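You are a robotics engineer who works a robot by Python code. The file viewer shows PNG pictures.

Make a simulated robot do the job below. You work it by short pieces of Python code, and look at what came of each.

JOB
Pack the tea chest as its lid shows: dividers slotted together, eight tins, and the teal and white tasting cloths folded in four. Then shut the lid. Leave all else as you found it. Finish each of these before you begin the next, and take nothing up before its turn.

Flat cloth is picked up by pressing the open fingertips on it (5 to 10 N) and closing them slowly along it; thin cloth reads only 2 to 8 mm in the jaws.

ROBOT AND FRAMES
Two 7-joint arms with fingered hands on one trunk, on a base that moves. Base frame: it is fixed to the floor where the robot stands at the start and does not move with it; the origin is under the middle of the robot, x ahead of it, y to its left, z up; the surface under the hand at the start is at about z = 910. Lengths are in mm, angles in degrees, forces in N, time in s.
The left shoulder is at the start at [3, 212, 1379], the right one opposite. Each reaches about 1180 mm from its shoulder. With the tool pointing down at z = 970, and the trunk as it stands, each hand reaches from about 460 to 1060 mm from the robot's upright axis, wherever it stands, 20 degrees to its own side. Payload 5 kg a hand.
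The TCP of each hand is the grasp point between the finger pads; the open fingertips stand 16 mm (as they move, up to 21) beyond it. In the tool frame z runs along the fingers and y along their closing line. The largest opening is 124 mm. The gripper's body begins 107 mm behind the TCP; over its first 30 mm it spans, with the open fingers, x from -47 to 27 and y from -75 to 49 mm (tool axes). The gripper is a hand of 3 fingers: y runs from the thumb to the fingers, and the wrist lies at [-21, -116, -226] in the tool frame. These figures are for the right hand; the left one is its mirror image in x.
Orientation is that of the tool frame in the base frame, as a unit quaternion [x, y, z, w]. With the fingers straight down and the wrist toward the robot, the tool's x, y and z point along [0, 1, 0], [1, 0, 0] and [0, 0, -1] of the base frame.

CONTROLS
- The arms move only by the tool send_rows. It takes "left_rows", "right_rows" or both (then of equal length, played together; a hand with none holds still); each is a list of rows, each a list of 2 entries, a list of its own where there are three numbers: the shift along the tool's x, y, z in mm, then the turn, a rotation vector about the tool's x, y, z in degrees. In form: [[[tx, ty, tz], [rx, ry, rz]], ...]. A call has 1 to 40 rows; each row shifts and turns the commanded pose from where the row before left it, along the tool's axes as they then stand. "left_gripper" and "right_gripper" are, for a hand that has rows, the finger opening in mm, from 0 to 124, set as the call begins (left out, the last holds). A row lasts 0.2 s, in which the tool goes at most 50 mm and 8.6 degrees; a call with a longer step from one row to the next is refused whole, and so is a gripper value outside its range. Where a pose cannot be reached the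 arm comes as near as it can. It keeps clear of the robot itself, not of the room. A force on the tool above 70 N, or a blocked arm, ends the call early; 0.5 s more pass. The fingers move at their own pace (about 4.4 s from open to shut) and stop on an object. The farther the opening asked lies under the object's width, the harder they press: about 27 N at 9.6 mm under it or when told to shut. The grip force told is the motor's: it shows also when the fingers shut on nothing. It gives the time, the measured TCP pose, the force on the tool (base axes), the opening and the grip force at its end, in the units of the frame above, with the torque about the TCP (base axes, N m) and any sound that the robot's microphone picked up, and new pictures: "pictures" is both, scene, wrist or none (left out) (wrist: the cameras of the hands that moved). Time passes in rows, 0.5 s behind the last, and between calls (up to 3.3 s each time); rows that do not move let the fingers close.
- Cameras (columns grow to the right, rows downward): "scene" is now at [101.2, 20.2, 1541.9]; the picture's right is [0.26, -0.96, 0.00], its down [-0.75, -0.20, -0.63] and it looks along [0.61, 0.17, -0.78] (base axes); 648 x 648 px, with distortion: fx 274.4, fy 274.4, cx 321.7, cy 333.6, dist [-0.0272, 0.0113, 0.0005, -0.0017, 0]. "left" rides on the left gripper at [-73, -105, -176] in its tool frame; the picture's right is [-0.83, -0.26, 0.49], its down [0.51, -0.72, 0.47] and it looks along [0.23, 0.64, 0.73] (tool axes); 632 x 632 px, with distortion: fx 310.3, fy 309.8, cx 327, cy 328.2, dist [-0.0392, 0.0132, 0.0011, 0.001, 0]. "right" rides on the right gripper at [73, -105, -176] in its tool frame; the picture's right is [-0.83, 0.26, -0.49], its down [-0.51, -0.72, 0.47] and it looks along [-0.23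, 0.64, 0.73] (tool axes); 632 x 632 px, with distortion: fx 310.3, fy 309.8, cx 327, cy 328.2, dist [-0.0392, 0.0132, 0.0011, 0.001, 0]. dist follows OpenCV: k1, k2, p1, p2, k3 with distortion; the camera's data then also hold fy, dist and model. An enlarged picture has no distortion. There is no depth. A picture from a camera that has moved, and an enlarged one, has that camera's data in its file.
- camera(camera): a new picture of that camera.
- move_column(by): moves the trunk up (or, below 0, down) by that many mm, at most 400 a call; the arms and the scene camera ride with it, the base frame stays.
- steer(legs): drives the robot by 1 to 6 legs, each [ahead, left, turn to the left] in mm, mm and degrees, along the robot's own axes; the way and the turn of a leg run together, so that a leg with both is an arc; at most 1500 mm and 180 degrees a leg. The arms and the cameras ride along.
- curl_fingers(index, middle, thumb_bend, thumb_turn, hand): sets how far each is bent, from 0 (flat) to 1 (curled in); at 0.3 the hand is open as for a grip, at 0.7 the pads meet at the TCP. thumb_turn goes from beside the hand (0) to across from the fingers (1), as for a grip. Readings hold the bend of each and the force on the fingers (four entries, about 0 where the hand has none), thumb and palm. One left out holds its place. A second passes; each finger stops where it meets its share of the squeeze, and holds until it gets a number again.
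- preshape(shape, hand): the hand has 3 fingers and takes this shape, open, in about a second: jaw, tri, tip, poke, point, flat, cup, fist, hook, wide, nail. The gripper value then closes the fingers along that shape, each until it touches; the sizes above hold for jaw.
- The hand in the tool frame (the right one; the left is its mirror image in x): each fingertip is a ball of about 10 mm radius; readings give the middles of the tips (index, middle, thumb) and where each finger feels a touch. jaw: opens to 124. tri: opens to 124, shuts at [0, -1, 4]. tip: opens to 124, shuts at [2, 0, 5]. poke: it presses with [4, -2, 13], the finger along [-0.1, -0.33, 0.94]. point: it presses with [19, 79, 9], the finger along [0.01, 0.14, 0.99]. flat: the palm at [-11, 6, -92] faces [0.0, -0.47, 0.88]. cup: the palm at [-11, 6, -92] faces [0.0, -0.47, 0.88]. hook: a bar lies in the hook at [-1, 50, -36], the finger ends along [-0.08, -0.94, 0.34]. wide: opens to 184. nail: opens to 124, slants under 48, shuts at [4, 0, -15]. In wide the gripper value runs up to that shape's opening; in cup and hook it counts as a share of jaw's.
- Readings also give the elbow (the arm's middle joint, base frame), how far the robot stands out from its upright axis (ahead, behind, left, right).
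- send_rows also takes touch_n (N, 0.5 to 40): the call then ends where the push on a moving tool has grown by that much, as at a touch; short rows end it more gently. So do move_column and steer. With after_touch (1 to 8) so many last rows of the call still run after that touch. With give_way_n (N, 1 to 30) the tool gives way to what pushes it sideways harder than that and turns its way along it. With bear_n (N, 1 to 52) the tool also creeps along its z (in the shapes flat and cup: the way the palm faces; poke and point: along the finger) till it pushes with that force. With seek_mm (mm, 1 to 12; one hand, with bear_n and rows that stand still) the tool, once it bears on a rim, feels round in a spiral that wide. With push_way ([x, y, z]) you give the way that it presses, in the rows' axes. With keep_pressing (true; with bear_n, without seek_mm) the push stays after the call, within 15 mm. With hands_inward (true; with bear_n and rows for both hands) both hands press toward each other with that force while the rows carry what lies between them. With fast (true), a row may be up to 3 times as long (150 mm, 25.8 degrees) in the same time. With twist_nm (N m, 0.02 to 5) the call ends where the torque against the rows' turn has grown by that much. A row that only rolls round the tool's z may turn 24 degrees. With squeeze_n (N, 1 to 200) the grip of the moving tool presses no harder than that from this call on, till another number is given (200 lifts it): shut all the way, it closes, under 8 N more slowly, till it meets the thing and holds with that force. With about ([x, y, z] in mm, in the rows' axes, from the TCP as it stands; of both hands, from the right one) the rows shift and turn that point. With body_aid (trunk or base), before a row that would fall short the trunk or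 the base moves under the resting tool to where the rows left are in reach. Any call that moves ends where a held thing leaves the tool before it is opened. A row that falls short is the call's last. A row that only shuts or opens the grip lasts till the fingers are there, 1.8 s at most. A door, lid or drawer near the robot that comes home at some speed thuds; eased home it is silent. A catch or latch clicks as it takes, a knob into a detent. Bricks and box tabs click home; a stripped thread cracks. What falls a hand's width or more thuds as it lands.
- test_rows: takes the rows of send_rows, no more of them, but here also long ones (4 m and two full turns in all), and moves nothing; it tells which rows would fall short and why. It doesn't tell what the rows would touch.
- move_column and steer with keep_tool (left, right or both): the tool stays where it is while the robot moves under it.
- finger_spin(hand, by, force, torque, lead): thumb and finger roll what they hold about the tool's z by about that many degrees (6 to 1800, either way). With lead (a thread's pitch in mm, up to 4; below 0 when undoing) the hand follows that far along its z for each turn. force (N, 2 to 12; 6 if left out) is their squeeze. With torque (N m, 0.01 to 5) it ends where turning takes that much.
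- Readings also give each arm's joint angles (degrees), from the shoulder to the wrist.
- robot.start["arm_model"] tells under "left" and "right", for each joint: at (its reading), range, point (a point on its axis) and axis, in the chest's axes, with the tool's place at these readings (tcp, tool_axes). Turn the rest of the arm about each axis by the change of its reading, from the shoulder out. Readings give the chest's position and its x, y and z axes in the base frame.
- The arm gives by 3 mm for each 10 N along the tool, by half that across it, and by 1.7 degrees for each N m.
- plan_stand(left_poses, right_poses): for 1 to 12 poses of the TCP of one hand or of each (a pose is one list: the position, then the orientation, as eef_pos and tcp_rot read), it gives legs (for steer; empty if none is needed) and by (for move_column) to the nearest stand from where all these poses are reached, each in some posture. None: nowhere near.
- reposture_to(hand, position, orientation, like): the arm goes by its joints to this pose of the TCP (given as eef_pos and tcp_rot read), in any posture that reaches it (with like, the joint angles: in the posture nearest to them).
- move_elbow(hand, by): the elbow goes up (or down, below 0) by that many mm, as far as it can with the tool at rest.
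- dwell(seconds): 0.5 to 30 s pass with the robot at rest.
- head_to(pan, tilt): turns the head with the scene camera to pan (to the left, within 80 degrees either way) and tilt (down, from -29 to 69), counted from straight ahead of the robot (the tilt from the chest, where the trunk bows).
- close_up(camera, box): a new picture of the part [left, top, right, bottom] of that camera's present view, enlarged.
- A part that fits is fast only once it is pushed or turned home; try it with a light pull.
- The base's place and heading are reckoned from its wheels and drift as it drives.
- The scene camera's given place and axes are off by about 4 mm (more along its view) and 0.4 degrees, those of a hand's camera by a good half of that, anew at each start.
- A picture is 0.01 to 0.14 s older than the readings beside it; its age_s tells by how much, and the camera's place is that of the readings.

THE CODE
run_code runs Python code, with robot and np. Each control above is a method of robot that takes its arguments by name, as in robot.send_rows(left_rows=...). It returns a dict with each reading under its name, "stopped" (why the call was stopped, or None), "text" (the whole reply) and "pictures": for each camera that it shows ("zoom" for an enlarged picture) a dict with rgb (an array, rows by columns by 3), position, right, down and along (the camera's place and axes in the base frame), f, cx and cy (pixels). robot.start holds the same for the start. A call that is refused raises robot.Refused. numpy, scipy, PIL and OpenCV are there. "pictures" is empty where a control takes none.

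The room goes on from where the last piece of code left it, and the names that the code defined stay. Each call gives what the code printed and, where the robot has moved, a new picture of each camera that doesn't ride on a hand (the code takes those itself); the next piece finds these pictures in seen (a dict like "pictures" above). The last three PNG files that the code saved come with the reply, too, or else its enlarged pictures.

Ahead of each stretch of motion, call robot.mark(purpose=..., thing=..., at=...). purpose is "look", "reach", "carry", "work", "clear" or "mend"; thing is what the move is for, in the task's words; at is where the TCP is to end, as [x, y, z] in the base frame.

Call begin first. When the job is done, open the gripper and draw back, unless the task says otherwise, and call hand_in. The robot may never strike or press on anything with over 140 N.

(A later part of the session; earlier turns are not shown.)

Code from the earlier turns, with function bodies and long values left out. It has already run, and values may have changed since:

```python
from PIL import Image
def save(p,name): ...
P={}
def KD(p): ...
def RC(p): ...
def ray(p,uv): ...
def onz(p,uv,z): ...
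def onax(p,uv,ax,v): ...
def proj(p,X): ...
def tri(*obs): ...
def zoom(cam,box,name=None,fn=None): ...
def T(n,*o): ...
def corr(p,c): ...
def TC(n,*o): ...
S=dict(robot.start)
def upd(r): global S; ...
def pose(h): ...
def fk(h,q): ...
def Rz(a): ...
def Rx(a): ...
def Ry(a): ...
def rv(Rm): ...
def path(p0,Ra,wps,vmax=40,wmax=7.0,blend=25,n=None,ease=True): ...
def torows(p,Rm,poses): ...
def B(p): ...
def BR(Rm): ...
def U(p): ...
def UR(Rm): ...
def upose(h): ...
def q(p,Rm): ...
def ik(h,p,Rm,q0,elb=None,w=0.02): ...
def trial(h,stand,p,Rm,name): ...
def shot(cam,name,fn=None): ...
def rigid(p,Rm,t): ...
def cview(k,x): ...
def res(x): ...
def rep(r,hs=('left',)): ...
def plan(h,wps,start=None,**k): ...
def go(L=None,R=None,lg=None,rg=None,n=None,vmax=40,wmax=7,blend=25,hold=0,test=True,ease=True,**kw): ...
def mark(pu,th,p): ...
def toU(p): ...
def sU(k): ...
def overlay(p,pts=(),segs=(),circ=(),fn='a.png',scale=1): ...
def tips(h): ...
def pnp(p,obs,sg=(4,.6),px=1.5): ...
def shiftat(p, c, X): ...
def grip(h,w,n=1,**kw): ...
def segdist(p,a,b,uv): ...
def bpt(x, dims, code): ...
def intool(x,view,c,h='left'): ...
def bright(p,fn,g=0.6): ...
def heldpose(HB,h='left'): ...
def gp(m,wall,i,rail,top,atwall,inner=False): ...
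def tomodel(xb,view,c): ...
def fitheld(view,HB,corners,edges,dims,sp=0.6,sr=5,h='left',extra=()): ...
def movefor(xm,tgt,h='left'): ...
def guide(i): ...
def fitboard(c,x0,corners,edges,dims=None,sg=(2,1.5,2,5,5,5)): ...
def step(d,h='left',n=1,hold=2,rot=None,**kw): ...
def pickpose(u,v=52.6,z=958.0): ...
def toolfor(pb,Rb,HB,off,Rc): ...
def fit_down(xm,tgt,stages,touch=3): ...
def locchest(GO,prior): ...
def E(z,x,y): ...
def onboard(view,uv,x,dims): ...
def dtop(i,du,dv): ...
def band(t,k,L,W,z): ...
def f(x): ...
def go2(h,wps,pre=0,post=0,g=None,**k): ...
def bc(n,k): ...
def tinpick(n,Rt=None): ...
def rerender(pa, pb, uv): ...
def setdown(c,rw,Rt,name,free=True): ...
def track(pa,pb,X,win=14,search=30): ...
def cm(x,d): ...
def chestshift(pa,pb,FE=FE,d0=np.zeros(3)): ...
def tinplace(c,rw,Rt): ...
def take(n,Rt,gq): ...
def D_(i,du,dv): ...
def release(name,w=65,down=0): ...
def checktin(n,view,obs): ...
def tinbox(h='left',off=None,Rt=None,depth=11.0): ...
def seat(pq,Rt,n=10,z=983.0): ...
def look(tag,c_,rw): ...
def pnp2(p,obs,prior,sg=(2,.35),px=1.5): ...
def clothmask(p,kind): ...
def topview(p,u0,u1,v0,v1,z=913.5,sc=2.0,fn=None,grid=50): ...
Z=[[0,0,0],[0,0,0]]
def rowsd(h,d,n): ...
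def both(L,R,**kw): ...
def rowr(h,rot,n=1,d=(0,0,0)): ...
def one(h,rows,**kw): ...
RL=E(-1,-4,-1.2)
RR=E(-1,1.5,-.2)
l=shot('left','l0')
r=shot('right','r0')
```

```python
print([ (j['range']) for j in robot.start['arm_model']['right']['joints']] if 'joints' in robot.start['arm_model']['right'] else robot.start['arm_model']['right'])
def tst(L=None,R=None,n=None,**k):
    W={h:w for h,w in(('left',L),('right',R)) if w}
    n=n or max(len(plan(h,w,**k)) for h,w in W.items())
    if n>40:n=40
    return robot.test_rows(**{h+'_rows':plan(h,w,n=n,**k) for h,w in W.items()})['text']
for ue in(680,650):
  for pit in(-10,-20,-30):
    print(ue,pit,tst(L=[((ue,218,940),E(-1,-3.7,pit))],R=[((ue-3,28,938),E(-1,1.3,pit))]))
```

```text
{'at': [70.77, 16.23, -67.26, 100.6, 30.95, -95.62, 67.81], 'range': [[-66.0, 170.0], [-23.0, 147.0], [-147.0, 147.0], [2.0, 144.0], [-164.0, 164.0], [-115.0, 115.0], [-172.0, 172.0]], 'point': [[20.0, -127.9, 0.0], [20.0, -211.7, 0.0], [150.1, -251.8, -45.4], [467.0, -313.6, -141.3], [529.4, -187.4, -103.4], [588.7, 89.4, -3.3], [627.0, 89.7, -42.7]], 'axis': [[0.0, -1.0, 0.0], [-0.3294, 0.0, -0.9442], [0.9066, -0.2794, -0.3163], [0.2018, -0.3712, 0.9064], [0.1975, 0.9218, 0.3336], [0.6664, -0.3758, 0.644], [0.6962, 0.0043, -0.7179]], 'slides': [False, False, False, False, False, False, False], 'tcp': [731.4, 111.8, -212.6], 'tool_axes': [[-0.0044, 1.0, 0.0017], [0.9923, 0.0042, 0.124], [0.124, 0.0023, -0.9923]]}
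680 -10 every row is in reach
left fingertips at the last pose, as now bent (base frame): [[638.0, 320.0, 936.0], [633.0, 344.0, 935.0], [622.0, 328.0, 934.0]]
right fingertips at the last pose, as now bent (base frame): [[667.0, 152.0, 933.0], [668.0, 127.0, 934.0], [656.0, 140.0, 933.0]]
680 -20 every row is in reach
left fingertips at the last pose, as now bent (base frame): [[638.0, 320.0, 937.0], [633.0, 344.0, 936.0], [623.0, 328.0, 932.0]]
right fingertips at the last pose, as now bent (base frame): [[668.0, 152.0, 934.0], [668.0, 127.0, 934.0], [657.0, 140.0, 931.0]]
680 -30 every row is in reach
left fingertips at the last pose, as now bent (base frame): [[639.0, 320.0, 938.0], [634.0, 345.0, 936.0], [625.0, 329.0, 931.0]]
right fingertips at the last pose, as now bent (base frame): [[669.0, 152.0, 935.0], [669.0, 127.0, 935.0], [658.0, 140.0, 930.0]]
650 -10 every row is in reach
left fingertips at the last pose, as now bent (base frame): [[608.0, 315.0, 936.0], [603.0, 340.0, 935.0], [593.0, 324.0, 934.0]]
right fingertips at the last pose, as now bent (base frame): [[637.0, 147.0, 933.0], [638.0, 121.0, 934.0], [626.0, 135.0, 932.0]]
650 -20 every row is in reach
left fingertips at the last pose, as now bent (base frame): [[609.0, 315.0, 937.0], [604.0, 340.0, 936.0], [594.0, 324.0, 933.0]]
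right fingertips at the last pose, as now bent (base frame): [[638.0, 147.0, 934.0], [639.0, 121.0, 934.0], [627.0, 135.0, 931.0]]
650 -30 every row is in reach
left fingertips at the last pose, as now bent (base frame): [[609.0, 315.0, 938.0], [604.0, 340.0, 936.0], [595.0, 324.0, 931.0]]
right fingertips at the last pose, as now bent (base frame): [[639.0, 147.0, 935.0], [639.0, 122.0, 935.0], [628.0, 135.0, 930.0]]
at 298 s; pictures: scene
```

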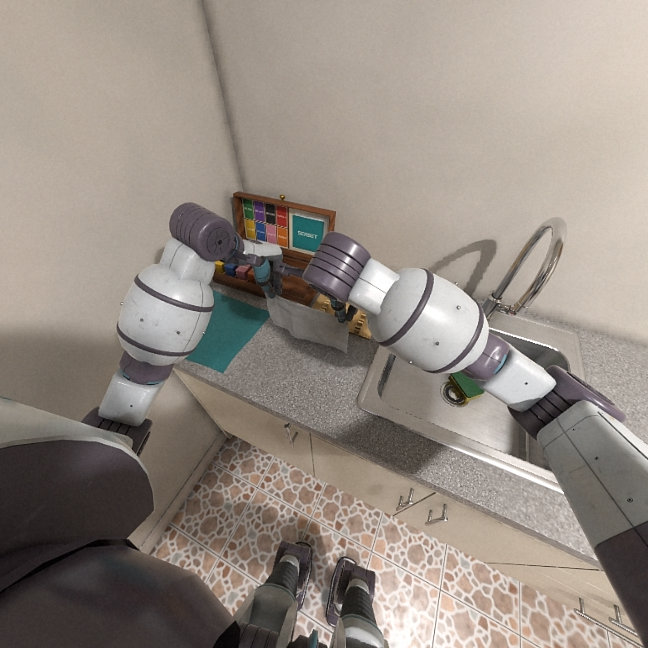

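```python
def toC(pU,RU):
    c=np.array(S['chest position']);A=np.array(S['chest axes']).T
    return A.T@(B(pU)-c),A.T@BR(RU)
def frC(x):
    c=np.array(S['chest position']);A=np.array(S['chest axes']).T
    return U(c+A@x)
def chain(h,wps,q0=None,verbose=True):
    q=np.array(S[h+'_joint angles'] if q0 is None else q0,float);out=[]
    for p,Rm in wps:
        a,b=toC(np.array(p,float),Rm);q,e1,e2,pts=ik(h,a,b,q);out.append(q)
        if verbose:print(h,np.round(p),'err',round(e1,1),round(e2,1),'q',np.round(q).astype(int),'elb',np.round(frC(pts[3])),'wr',np.round(frC(pts[5])))
    return out
print(S['chest position'],S['chest axes'],S['trunk travel left (down, up)'])
for nm,(ul,ur) in dict(leftnear=(665,755),rightnear=(755,665)).items():
    print(nm);du=936-665
    chain('left',[((650,218,940),E(0,0,-20)),((ul,160,980),E(-45,0,0)),((ul,123,928),E(-90,0,0)),((ul,123,1100),E(-90,0,0)),((ul+du,340,1100),E(-90,0,0)),((ul+du,240,950),E(-90,0,15))])
    chain('right',[((650,28,940),E(0,0,-20)),((ur,80,980),E(45,0,0)),((ur,123,928),E(90,0,0)),((ur,123,1100),E(90,0,0)),((ur+du,340,1100),E(90,0,0)),((ur+du,240,950),E(90,0,-15))])
```

```text
[280.9, -110.0, 1382.1] [[0.9369, 0.3311, -0.112], [-0.3331, 0.9429, 0.0], [0.1056, 0.0373, 0.9937]] [-565.0, -1.0]
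leftnear
left [650 218 940] err 0.0 0.0 q [-20  21  14 139  30 -56  -3] elb [ 47. 205. 968.] wr [ 464.  239. 1112.]
left [665 160 980] err 0.0 0.0 q [  5  40   0 132  62 -85 -23] elb [ 214.  362. 1011.] wr [ 598.  257. 1206.]
left [665 123 928] err 0.0 0.0 q [ 15  38 -13 119  78 -97 -61] elb [ 285.  356. 1008.] wr [ 686.  239. 1154.]
left [ 665  123 1100] err 0.0 0.0 q [  30   41  -10  126   92 -106  -44] elb [ 367.  388. 1057.] wr [ 686.  239. 1326.]
left [ 936  340 1100] err 0.0 0.0 q [  63   35  -22   63   81 -112  -83] elb [ 546.  372. 1184.] wr [ 957.  456. 1326.]
left [936 240 950] err 0.0 0.0 q [  53   30  -32   75   66 -101  -77] elb [ 525.  333. 1109.] wr [ 957.  294. 1198.]
right [650  28 940] err 0.0 0.0 q [  36   14  -83  127  -29 -115   78] elb [ 561. -402.  971.] wr [ 464.    7. 1112.]
right [755  80 980] err 0.0 0.0 q [ 49  19 -64 118  26 -85  40] elb [ 656. -431. 1051.] wr [ 688.  -17. 1205.]
right [755 123 928] err 0.0 0.0 q [ 52  17 -64 102  56 -69 -11] elb [ 669. -412. 1061.] wr [ 776.    7. 1153.]
right [ 755  123 1100] err 0.0 0.0 q [ 63  15 -58 109  64 -81  -3] elb [ 724. -389. 1134.] wr [ 776.    7. 1325.]
right [1026  340 1100] err 8.5 2.2 q [ 92 -23 -90  12 116 -60 -53] elb [ 696.  -73. 1350.] wr [1033.  214. 1324.]
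right [1026  240  950] err 0.0 0.0 q [ 78   0 -85  42 118 -44 -61] elb [ 755. -250. 1229.] wr [1047.   70. 1138.]
rightnear
left [650 218 940] err 0.0 0.0 q [-20  21  14 139  30 -56  -3] elb [ 47. 205. 968.] wr [ 464.  239. 1112.]
left [755 160 980] err 0.0 0.0 q [ 17  33  -5 121  58 -90 -26] elb [308. 326. 989.] wr [ 688.  257. 1206.]
left [755 123 928] err 0.0 0.0 q [  26   31  -15  107   74 -101  -64] elb [369. 317. 998.] wr [ 776.  239. 1154.]
left [ 755  123 1100] err 0.0 0.0 q [  38   32  -13  113   85 -112  -48] elb [ 445.  339. 1049.] wr [ 776.  239. 1326.]
left [1026  340 1100] err 0.0 0.0 q [  78   25  -27   34   71 -109  -96] elb [ 633.  311. 1268.] wr [1047.  456. 1326.]
left [1026  240  950] err 0.0 0.0 q [ 63  21 -34  52  62 -98 -86] elb [ 606.  277. 1159.] wr [1047.  294. 1198.]
right [650  28 940] err 0.0 0.0 q [  36   14  -83  127  -29 -115   78] elb [ 561. -402.  971.] wr [ 464.    7. 1112.]
right [665  80 980] err 0.0 0.0 q [ 46  18 -69 126  20 -92  47] elb [ 637. -422. 1031.] wr [ 598.  -17. 1205.]
right [665 123 928] err 0.0 0.0 q [ 50  18 -70 113  49 -69   0] elb [ 659. -423. 1053.] wr [ 686.    7. 1153.]
right [ 665  123 1100] err 0.0 0.0 q [ 62  15 -63 119  60 -82   9] elb [ 720. -387. 1126.] wr [ 686.    7. 1325.]
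right [ 936  340 1100] err 0.0 0.0 q [ 78 -14 -57  47  69 -70 -30] elb [ 722. -144. 1253.] wr [ 957.  224. 1325.]
right [936 240 950] err 0.0 0.0 q [ 58   2 -53  66  72 -57 -41] elb [ 692. -283. 1096.] wr [ 957.   70. 1138.]
at 298 s; pictures: none, as the robot has not moved
```

```python
mark('work','white tasting cloth',(655,218,941))
wl=[((792,218,1044),E(-1,-3.7,-3)),((745,218,1018),E(-1,-3.7,-10)),((695,218,980),E(-1,-3.7,-18)),((655,218,941),E(-1,-3.0,-25))]
wr=[((789,27.8,1041),E(-1.1,1.3,-3)),((742,27.8,1015),E(-1.1,1.3,-10)),((692,27.8,977),E(-1.1,1.3,-18)),((652,27.8,939),E(-1.1,1.3,-25))]
go(L=wl,R=wr,vmax=16,wmax=4,blend=15)
zoom('scene',[200,270,380,450],'z1','b.png')
l=shot('left','l1');r=shot('right','r1')
Image.fromarray(np.hstack([l['rgb'],r['rgb']])).save('c.png')
```

```text
left U [654.  218.  941.2] eul(z,x,y) [ -1.12  -3.07 -24.84] F [ 0.5 -0.5  1. ] Tq [ 0.01  0.21 -0.03] gap 0.0 gf 18.3 elb [ 28.5 213.1 979.9] q [-23  22  15 137  35 -48  -4]
right U [652.1  27.9 939. ] eul(z,x,y) [ -0.62   1.45 -25.19] F [-1.1  0.2 -1.1] Tq [ 0.08 -0.27  0.03] gap 0.0 gf 18.0 elb [ 762.  -195.  1337.9] q [  94   -8 -132  126   33 -115  155]
stopped: None | ["left joints allow a turn about the tool's z of: [240.0, -30.0]", "right joints allow a turn about the tool's z of: [10.0, -140.0]"]
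at 303 s; pictures: scene, b.png, c.png
```

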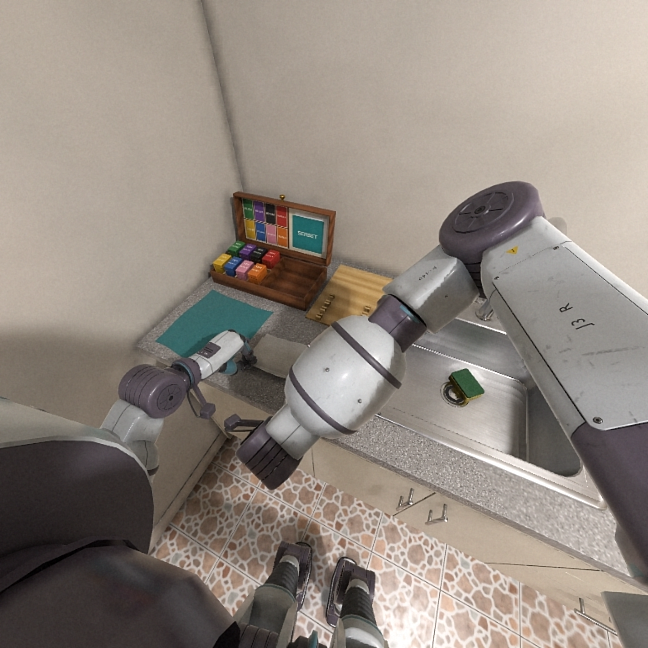

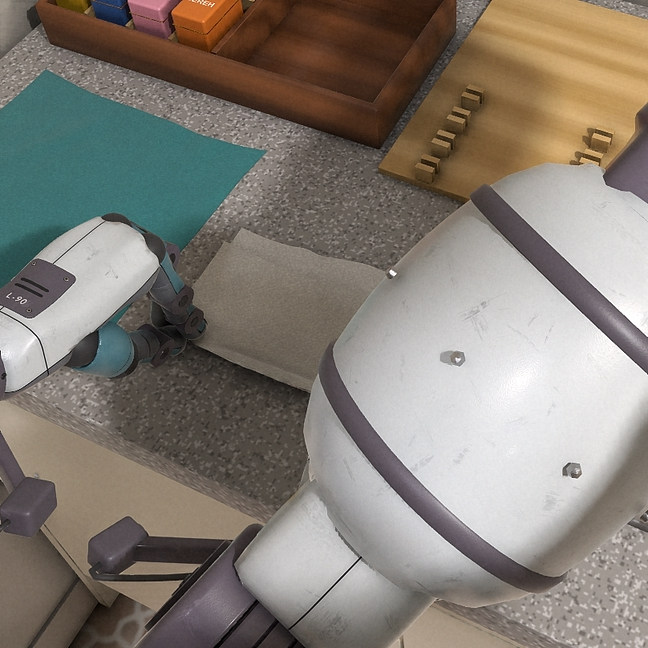

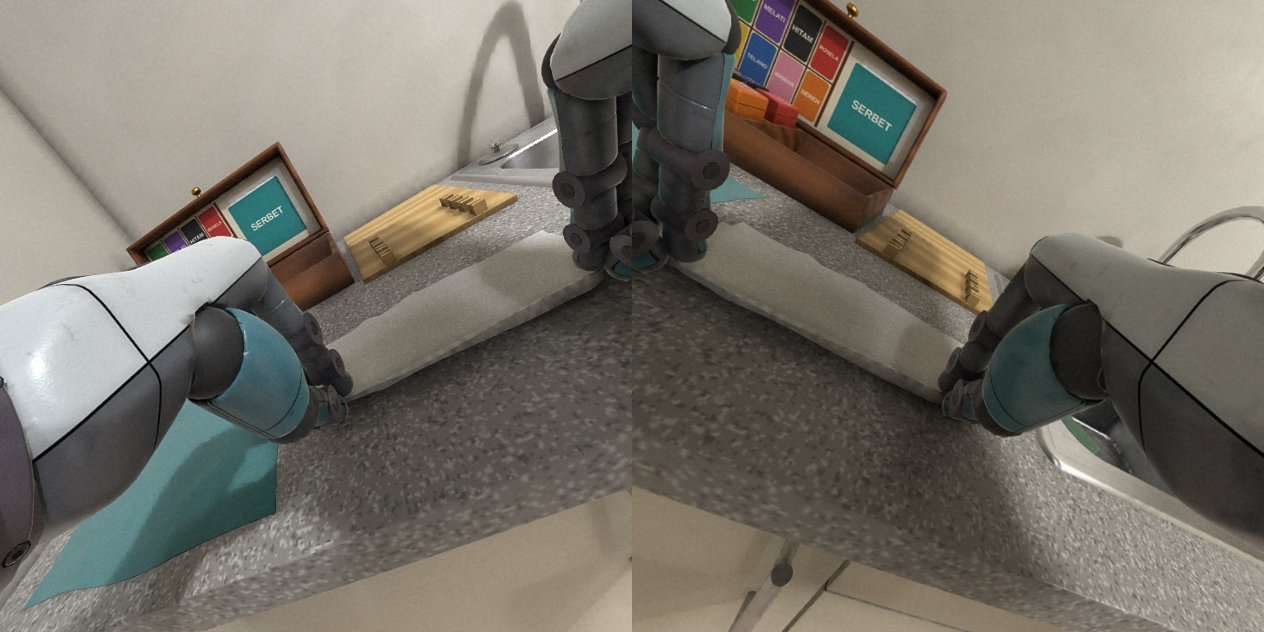

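```python
a=zoom('left',[470,180,632,342],'zl');b=zoom('right',[0,180,162,342],'zr')
Image.fromarray(np.hstack([a['rgb'],b['rgb']])).point(lambda x:min(255,x*1.6)).save('a.png')
a=zoom('left',[290,290,452,452],'zl2');b=zoom('right',[180,290,342,452],'zr2')
Image.fromarray(np.hstack([a['rgb'],b['rgb']])).point(lambda x:min(255,x*1.6)).save('b.png')
zoom('scene',[235,320,305,390],'z1b','c.png')
print(tips('left'),tips('right'))
```

```text
[array([658.7, 207.6, 938.6]), array([658.2, 232.9, 937.5]), array([645.7, 219. , 933.3])] [array([659.3,  36.7, 935.9]), array([655.3,  11.5, 935.9]), array([646.9,  27.2, 931.8])]
at 306 s; pictures: a.png, b.png, c.png
```

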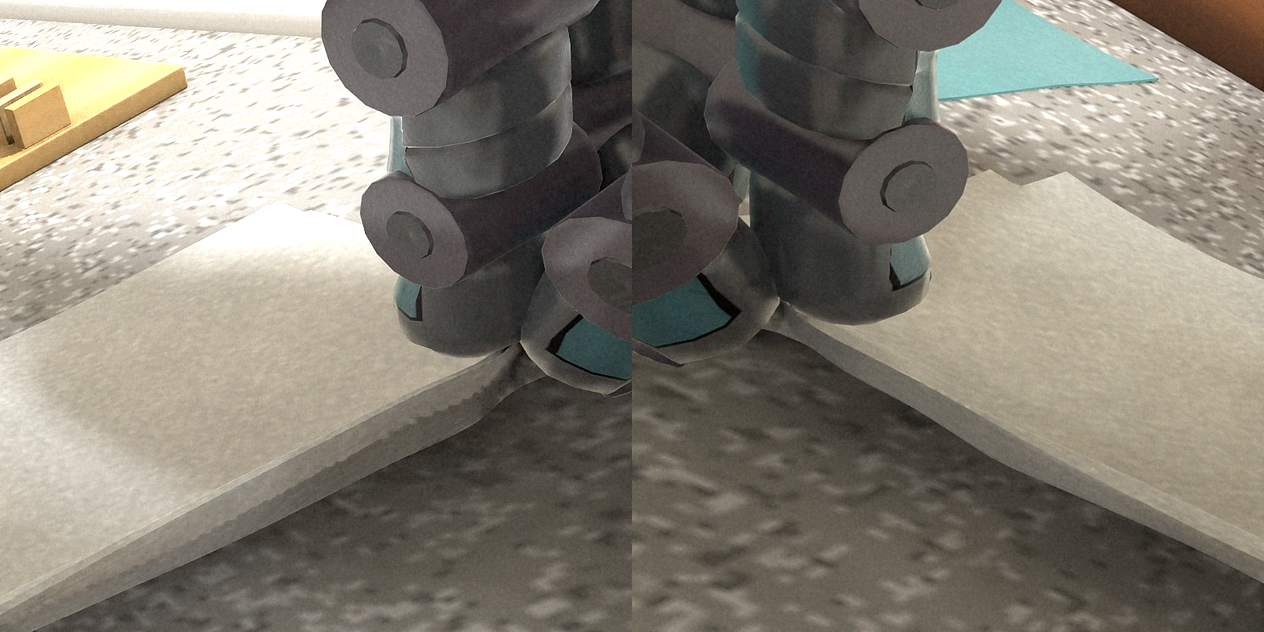

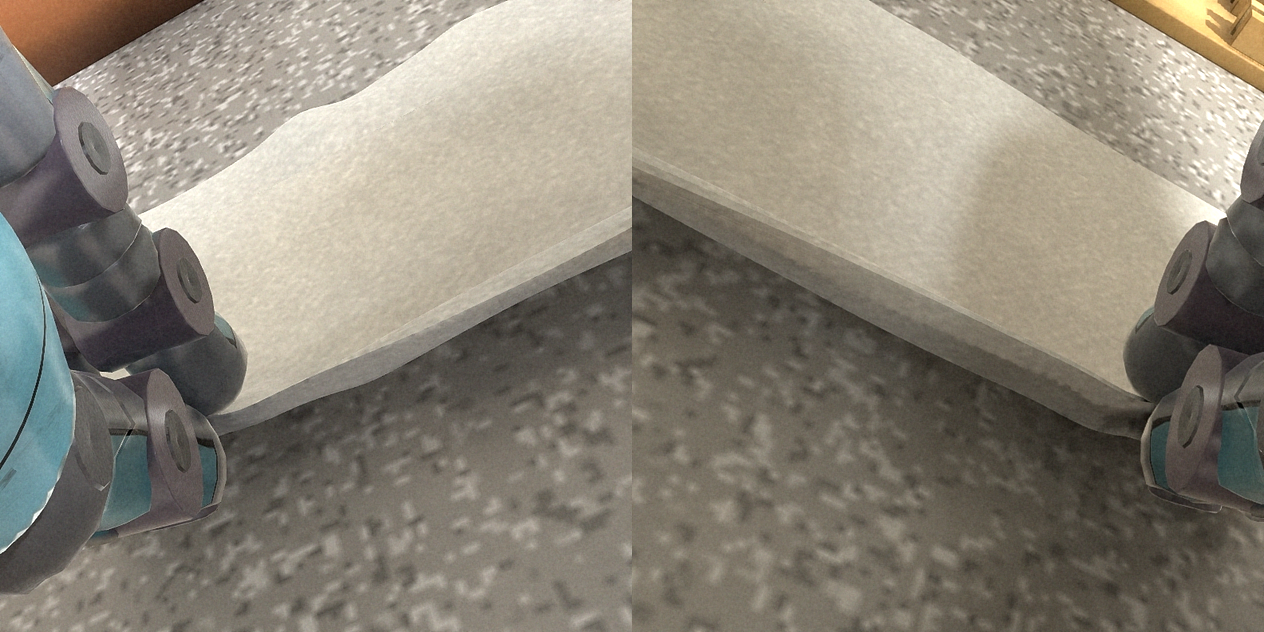

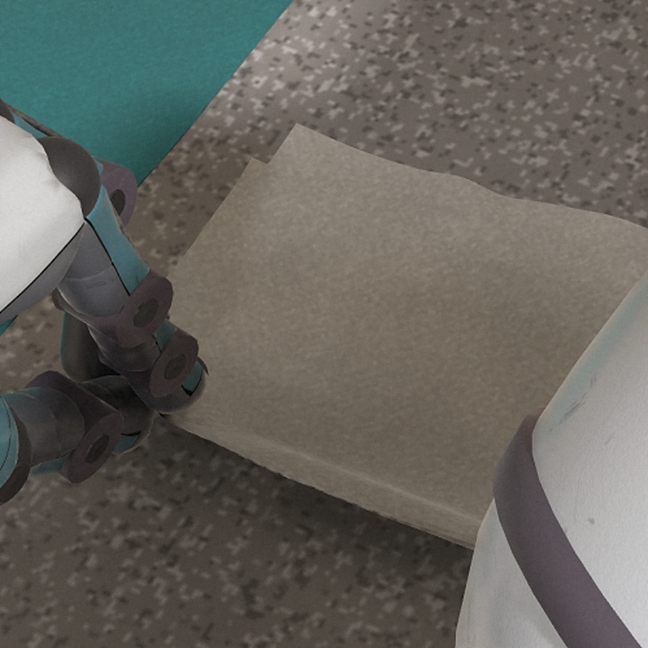

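```python
z=sU('z1b')
for uv in[(295,123),(250,158),(268,163),(450,174),(647,228),(172,268)]:print(uv,onz(z,uv,915))
zr=toU(P['zr']);zl=toU(P['zl'])
for uv in[(1065-632,172),(990-632,169),(1022-632,184)]:print('zr',uv,onz(zr,uv,920))
for uv in[(278,202),(360,218),(0,343)]:print('zl',uv,onz(zl,uv,920))
a=zoom('right',[60,200,140,280],'zr3');b=zoom('left',[500,200,580,280],'zl3')
Image.fromarray(np.hstack([a['rgb'],b['rgb']])).save('a.png')
```

```text
(295, 123) [767.5 245.7 915. ]
(250, 158) [749.4 251.1 915. ]
(268, 163) [750.  244.8 915. ]
(450, 174) [770.1 190.3 915. ]
(647, 228) [777.  124.2 915. ]
(172, 268) [702.9 249.4 915. ]
zr (433, 172) [757.3 241.6 920. ]
zr (358, 169) [740.7 247.  920. ]
zr (390, 184) [741.8 240.9 920. ]
zl (278, 202) [754.5   3.2 920. ]
zl (360, 218) [730.1   2.3 920. ]
zl (0, 343) [759.2  69.1 920. ]
at 306 s; pictures: a.png
```

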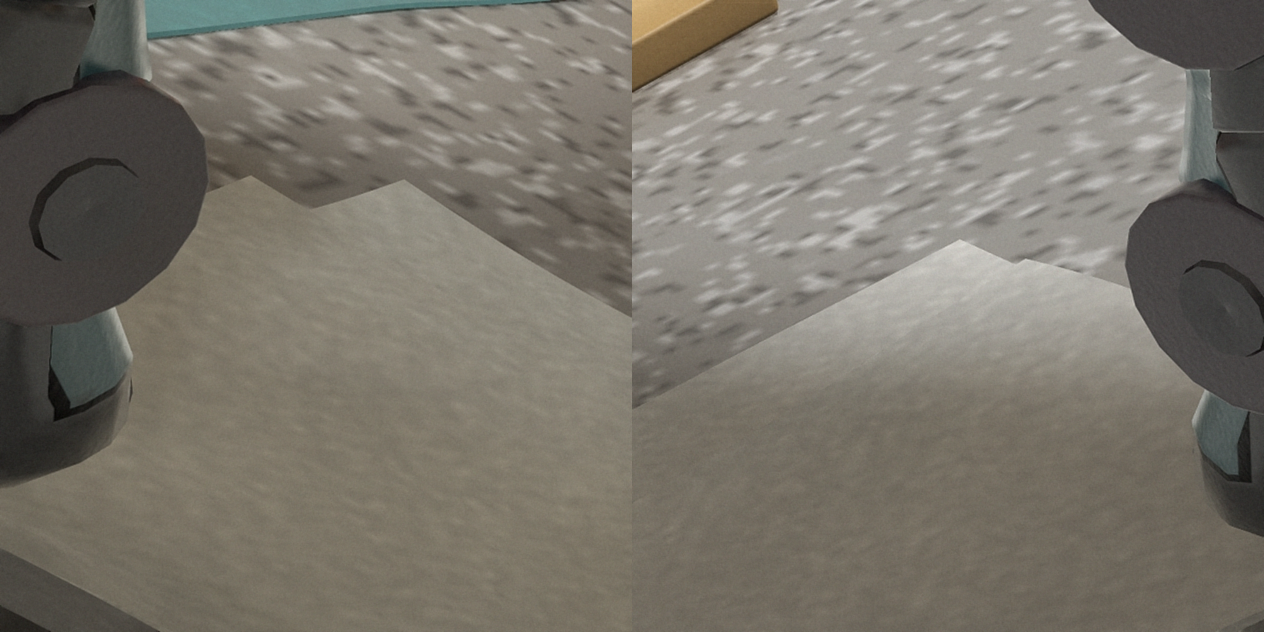

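```python
mark('clear','white tasting cloth',(638,218,945))
both(rowsd('left',(-14,0,-2),6)+[Z],rowsd('right',(-14,0,-1),6)+[Z],left_gripper=28,right_gripper=28)
a=zoom('left',[440,150,632,342],'zl');b=zoom('right',[0,150,192,342],'zr')
Image.fromarray(np.hstack([a['rgb'],b['rgb']])).point(lambda x:min(255,x*1.6)).save('a.png')
zoom('scene',[225,320,305,400],'z2','c.png')
```

```text
left U [639.8 218.3 938.5] eul(z,x,y) [ -1.12  -3.07 -24.84] F [0.7 0.1 1.2] Tq [ 0.01  0.25 -0.04] gap 27.3 gf 0.0 elb [ 11.8 211.1 988. ] q [-25  22  16 138  36 -46  -4]
right U [638.2  28.  937.9] eul(z,x,y) [ -0.63   1.37 -25.26] F [-1.2 -0.3 -1.1] Tq [ 0.05 -0.27  0.01] gap 28.3 gf 0.1 elb [ 753.9 -172.2 1346.2] q [  95  -10 -133  126   36 -115  159]
stopped: None | ["left joints allow a turn about the tool's z of: [240.0, -30.0]", "right joints allow a turn about the tool's z of: [10.0, -140.0]"]
left [[-8.0, 24.0, 4.0], [16.0, 24.4, 4.8], [0.7, -25.4, 3.8]] [0.1, 0.1, 0.0, 0.0, 0.2, 0.0]
right [[9.4, 24.2, 4.4], [-16.2, 23.5, 4.4], [0.6, -25.0, 2.8]] [0.0, 0.0, 0.0, 0.0, 0.0, 0.0]
at 307 s; pictures: scene, a.png, c.png
```

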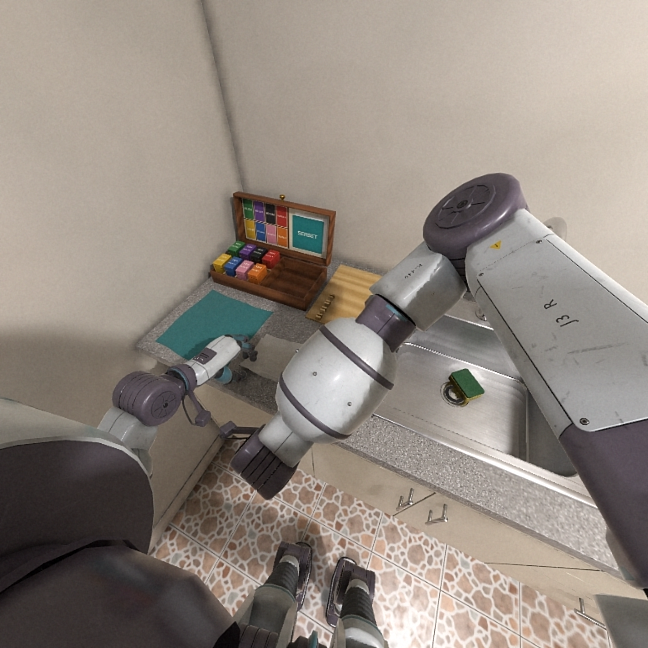

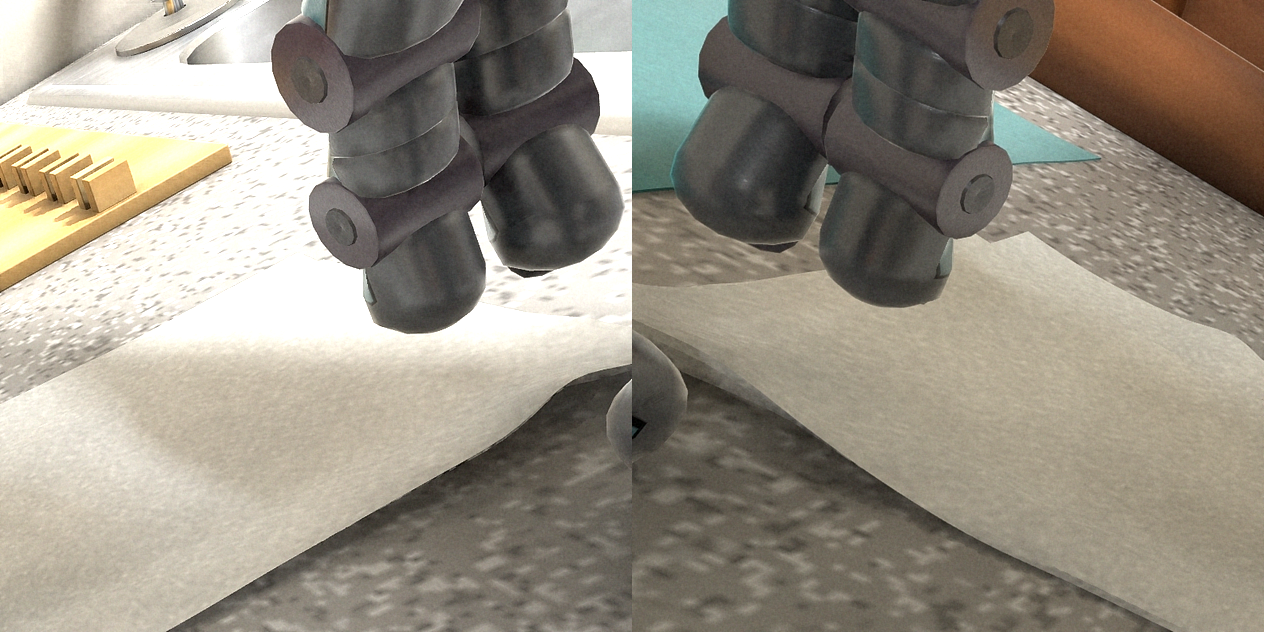

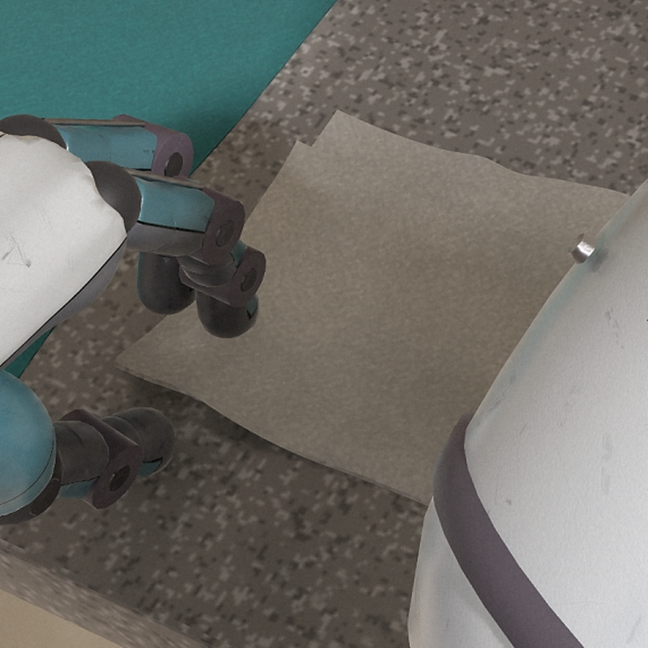

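```python
z=sU('z2')
for uv in[(336,111),(298,141),(480,157),(625,192),(116,362),(300,456),(425,503)]:print(uv,onz(z,uv,915.5))
l=shot('left','l2');r=shot('right','r2')
A=topview(toU(l),600,830,-30,280,z=920,sc=2);Bv=topview(toU(r),600,830,-30,280,z=920,sc=2)
topview(toU(l),600,830,-30,280,z=920,sc=2,fn='a.png');topview(toU(r),600,830,-30,280,z=920,sc=2,fn='b.png')
for sp,ln in((82,-4),(90,-4),(82,-8)):
    L=[((660,218,975),E(-10,0,-15)),((735,165,985),E(-60,0,-4)),((655+sp,124,960),E(-90,0,-1.3)),((655+sp,124,930),E(-90,0,-1.3))]
    R=[((645,28,975),E(10,0,-15)),((652,75,985),E(60,-2,-4)),((655,124,960),E(90,ln,-0.3)),((655,124,930),E(90,ln,-0.3))]
    print(sp,ln,tst(L=L,R=R))
```

```text
(336, 111) [765.5 245.7 915.5]
(298, 141) [747.8 250.7 915.5]
(480, 157) [768.8 187.3 915.5]
(625, 192) [776.5 132.8 915.5]
(116, 362) [642.4 254.8 915.5]
(300, 456) [637.5 179.3 915.5]
(425, 503) [639.5 133.7 915.5]
82 -4 every row is in reach
left fingertips at the last pose, as now bent (base frame): [[700.0, 221.0, 927.0], [725.0, 226.0, 926.0], [701.0, 271.0, 926.0]]
right fingertips at the last pose, as now bent (base frame): [[612.0, 255.0, 924.0], [637.0, 259.0, 926.0], [629.0, 208.0, 926.0]]
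90 -4 every row is in reach
left fingertips at the last pose, as now bent (base frame): [[708.0, 223.0, 927.0], [733.0, 227.0, 926.0], [709.0, 273.0, 926.0]]
right fingertips at the last pose, as now bent (base frame): [[612.0, 255.0, 924.0], [637.0, 259.0, 926.0], [629.0, 208.0, 926.0]]
82 -8 every row is in reach
left fingertips at the last pose, as now bent (base frame): [[700.0, 221.0, 927.0], [725.0, 226.0, 926.0], [701.0, 271.0, 926.0]]
right fingertips at the last pose, as now bent (base frame): [[612.0, 255.0, 923.0], [636.0, 259.0, 928.0], [629.0, 208.0, 926.0]]
at 307 s; pictures: scene, a.png, b.png
```

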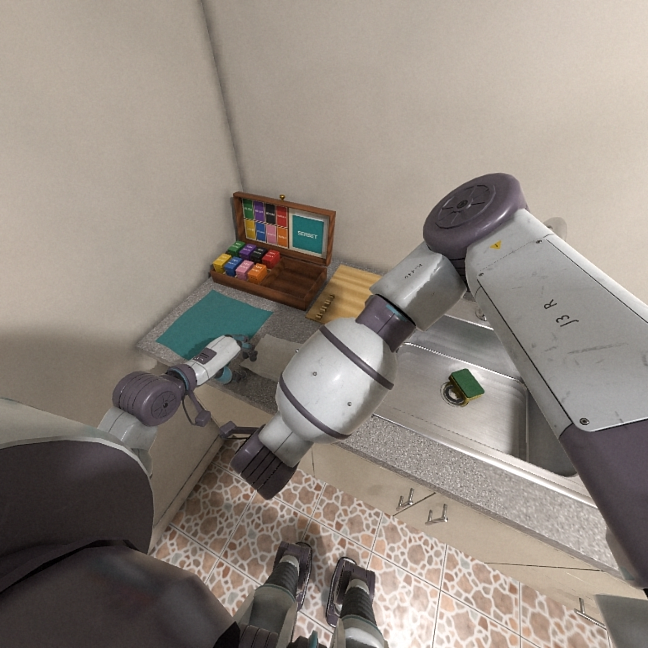

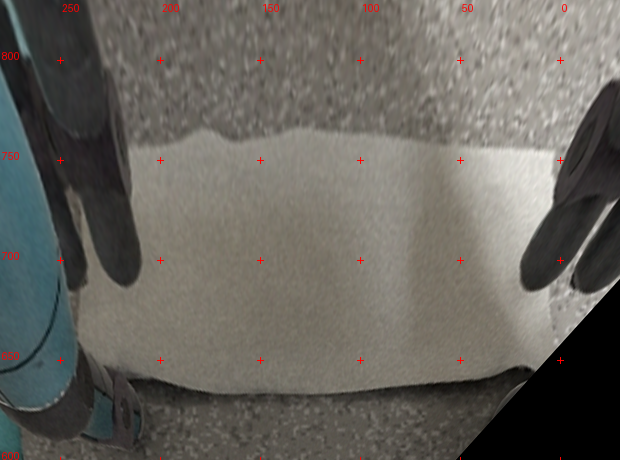

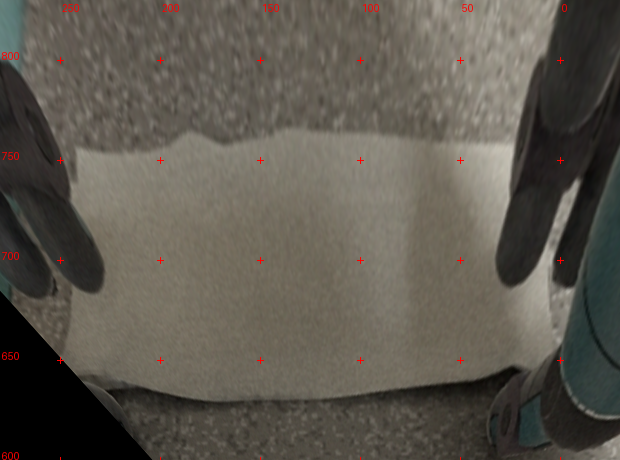

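```python
mark('reach','white tasting cloth',(741,127,946))
L=[((648,222,968),E(-12,-2,-18)),((725,175,980),E(-60,0,-5)),((741,127,962),E(-90,0,-1.3)),((741,127,946),E(-90,0,-1.3))]
R=[((640,24,968),E(12,1,-18)),((650,72,980),E(60,-2,-5)),((655,127,962),E(90,-3,-0.3)),((655,127,946),E(90,-3,-0.3))]
go(L=L,R=R,vmax=30,wmax=6.5,blend=20,hold=1)
l=shot('left','l3');r=shot('right','r3')
Image.fromarray(np.hstack([l['rgb'],r['rgb']])).save('c.png')
zoom('scene',[200,270,380,450],'z3','b.png')
```

```text
left U [740.7 127.  946.4] eul(z,x,y) [-89.99  -0.01  -1.49] F [ 0.1 -0.1  0.5] Tq [ 0.05  0.01 -0.01] gap 27.3 gf 0.1 elb [ 358.8  404.9 1072.2] q [ 31  45 -28 109  86 -87 -61]
right U [655.  127.2 944.8] eul(z,x,y) [89.88 -2.9  -0.33] F [-0.  -0.1 -0.2] Tq [ 0.03 -0.01 -0.01] gap 28.3 gf 0.0 elb [ 789.5 -329.6 1426. ] q [ 104    9 -126  116   41  -28   57]
stopped: None | ["left joints allow a turn about the tool's z of: [140.0, -80.0]", "right joints allow a turn about the tool's z of: [110.0, -30.0]"]
at 312 s; pictures: scene, c.png, b.png
```

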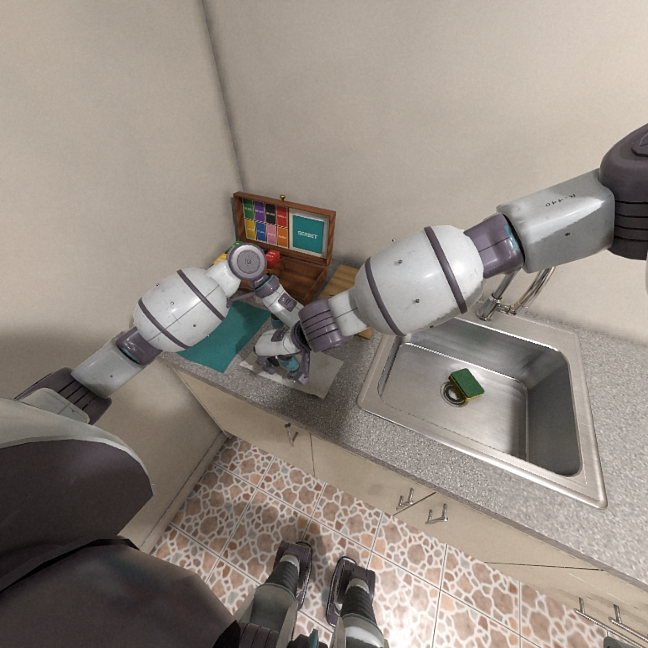

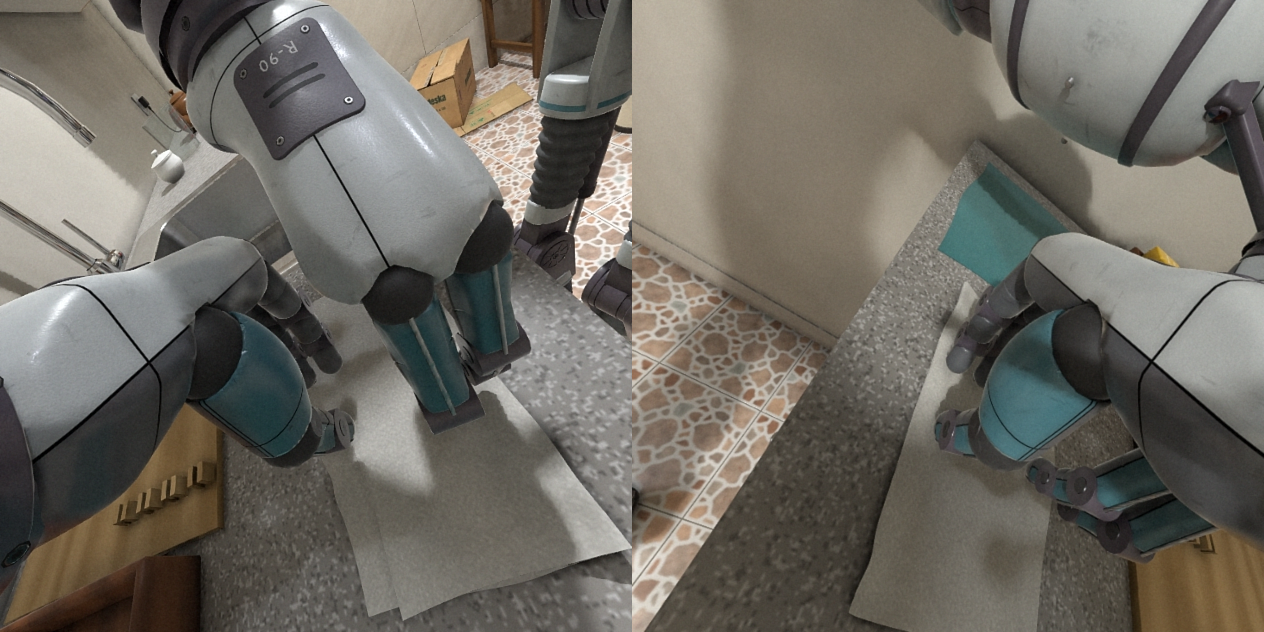

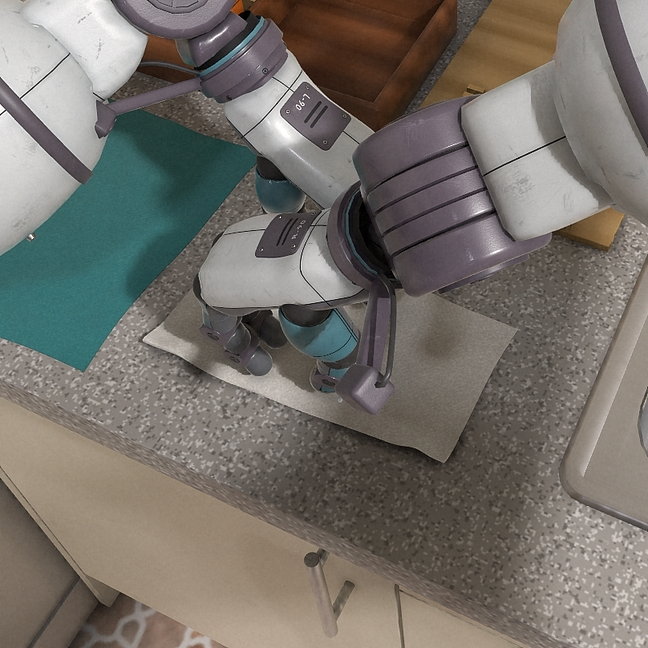

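```python
l=toU(P['l3']);r=toU(P['r3'])
A=topview(l,610,800,-20,280,z=918,sc=2.5,fn='a.png',grid=25);Bv=topview(r,610,800,-20,280,z=918,sc=2.5,fn='b.png',grid=25)
Image.fromarray(np.vstack([np.array(Image.open('a.png')),np.array(Image.open('b.png'))])).save('a.png')
zoom('left',[280,380,530,630],'zl4','b.png')
z=sU('z3')
for uv in[(140,340),(445,463),(518,331)]:print(onz(z,uv,916))
```

```text
[640.8 256.6 916. ]
[645.7   5.9 916. ]
[767.1   0.4 916. ]
at 312 s; pictures: a.png, b.png
```

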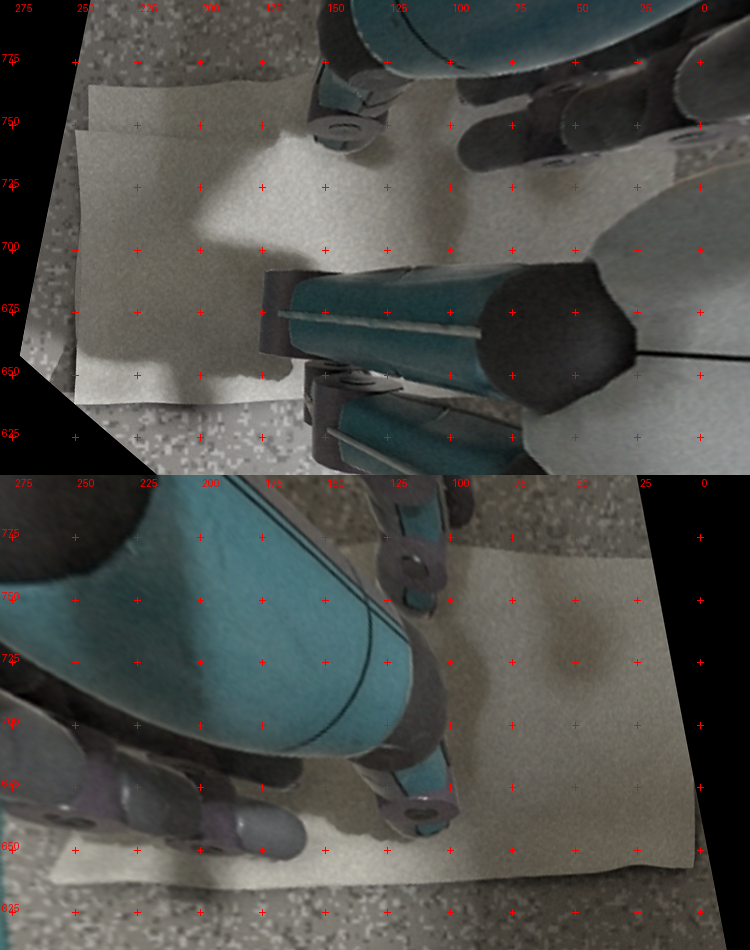

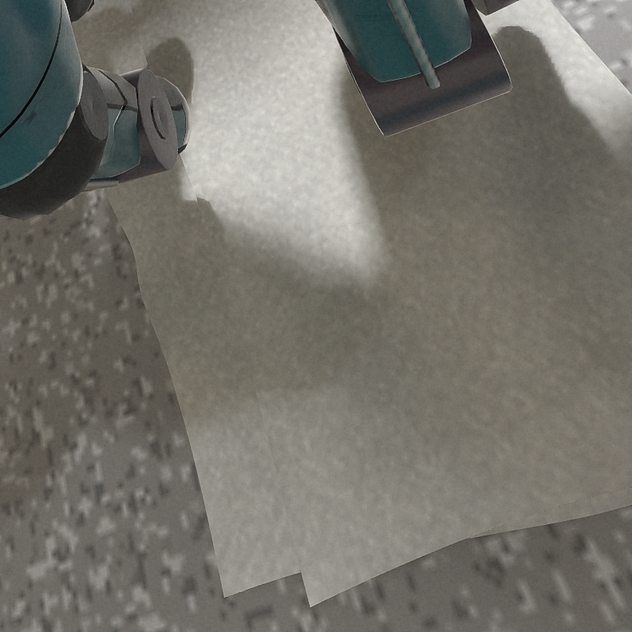

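```python
mark('reach','white tasting cloth',(735,124,930))
go(L=[((735.5,124.5,934),E(-90,0,-1.3))],R=[((652,124.5,934),E(90,-3,-0.3))],n=3)
both([Z]*6,[Z]*6,bear_n=7)
print(tips('left'),tips('right'))
l=shot('left','l5');r=shot('right','r5')
Image.fromarray(np.hstack([l['rgb'],r['rgb']])).save('c.png')
```

```text
left U [735.8 124.5 934.1] eul(z,x,y) [-89.99  -0.01  -1.49] F [0.  0.  0.4] Tq [0.03 0.   0.01] gap 27.3 gf 0.0 elb [ 352.5  404.3 1069.1] q [ 30  45 -29 109  86 -86 -62]
right U [652.1 124.5 934.5] eul(z,x,y) [89.88 -2.91 -0.44] F [ 0.   0.  -0.2] Tq [0.   0.01 0.  ] gap 28.3 gf 0.1 elb [ 792.5 -348.1 1389. ] q [ 100   12 -123  115   43  -31   51]
stopped: None | ["left joints allow a turn about the tool's z of: [150.0, -80.0]", "right joints allow a turn about the tool's z of: [110.0, -30.0]"]
left U [735.4 125.  926.1] eul(z,x,y) [-89.88   0.15  -0.93] F [0.  0.7 7. ] Tq [ 0.3   0.01 -0.01] gap 31.2 gf 0.0 elb [ 351.2  402.3 1066.9] q [ 29  45 -29 109  85 -86 -62]
right U [651.9 124.9 926.7] eul(z,x,y) [89.88 -2.92 -0.56] F [-0.3  0.7  8.3] Tq [ 0.14  0.09 -0.01] gap 28.6 gf 0.0 elb [ 792.5 -348.  1381. ] q [  99   12 -123  115   42  -31   51]
stopped: None | ["left joints allow a turn about the tool's z of: [150.0, -80.0]", "right joints allow a turn about the tool's z of: [110.0, -30.0]"]
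left [[-8.0, 24.0, 4.0], [16.0, 24.4, 4.8], [-0.1, -24.9, 4.0]] [0.0, 0.0, 0.0, 0.1, 0.1, 0.0]
right [[8.9, 22.7, 5.7], [-16.2, 23.5, 4.4], [0.6, -25.0, 2.8]] [3.6, 0.0, 0.1, 0.1, 0.8, 0.1]
[array([727.4, 100.9, 922.5]), array([751.4, 100.5, 921.7]), array([735.2, 149.8, 921.7])] [array([643.3, 147.7, 920.8]), array([668.3, 148.4, 923.4]), array([651.4,  99.9, 923.6])]
at 314 s; pictures: scene, c.png
```

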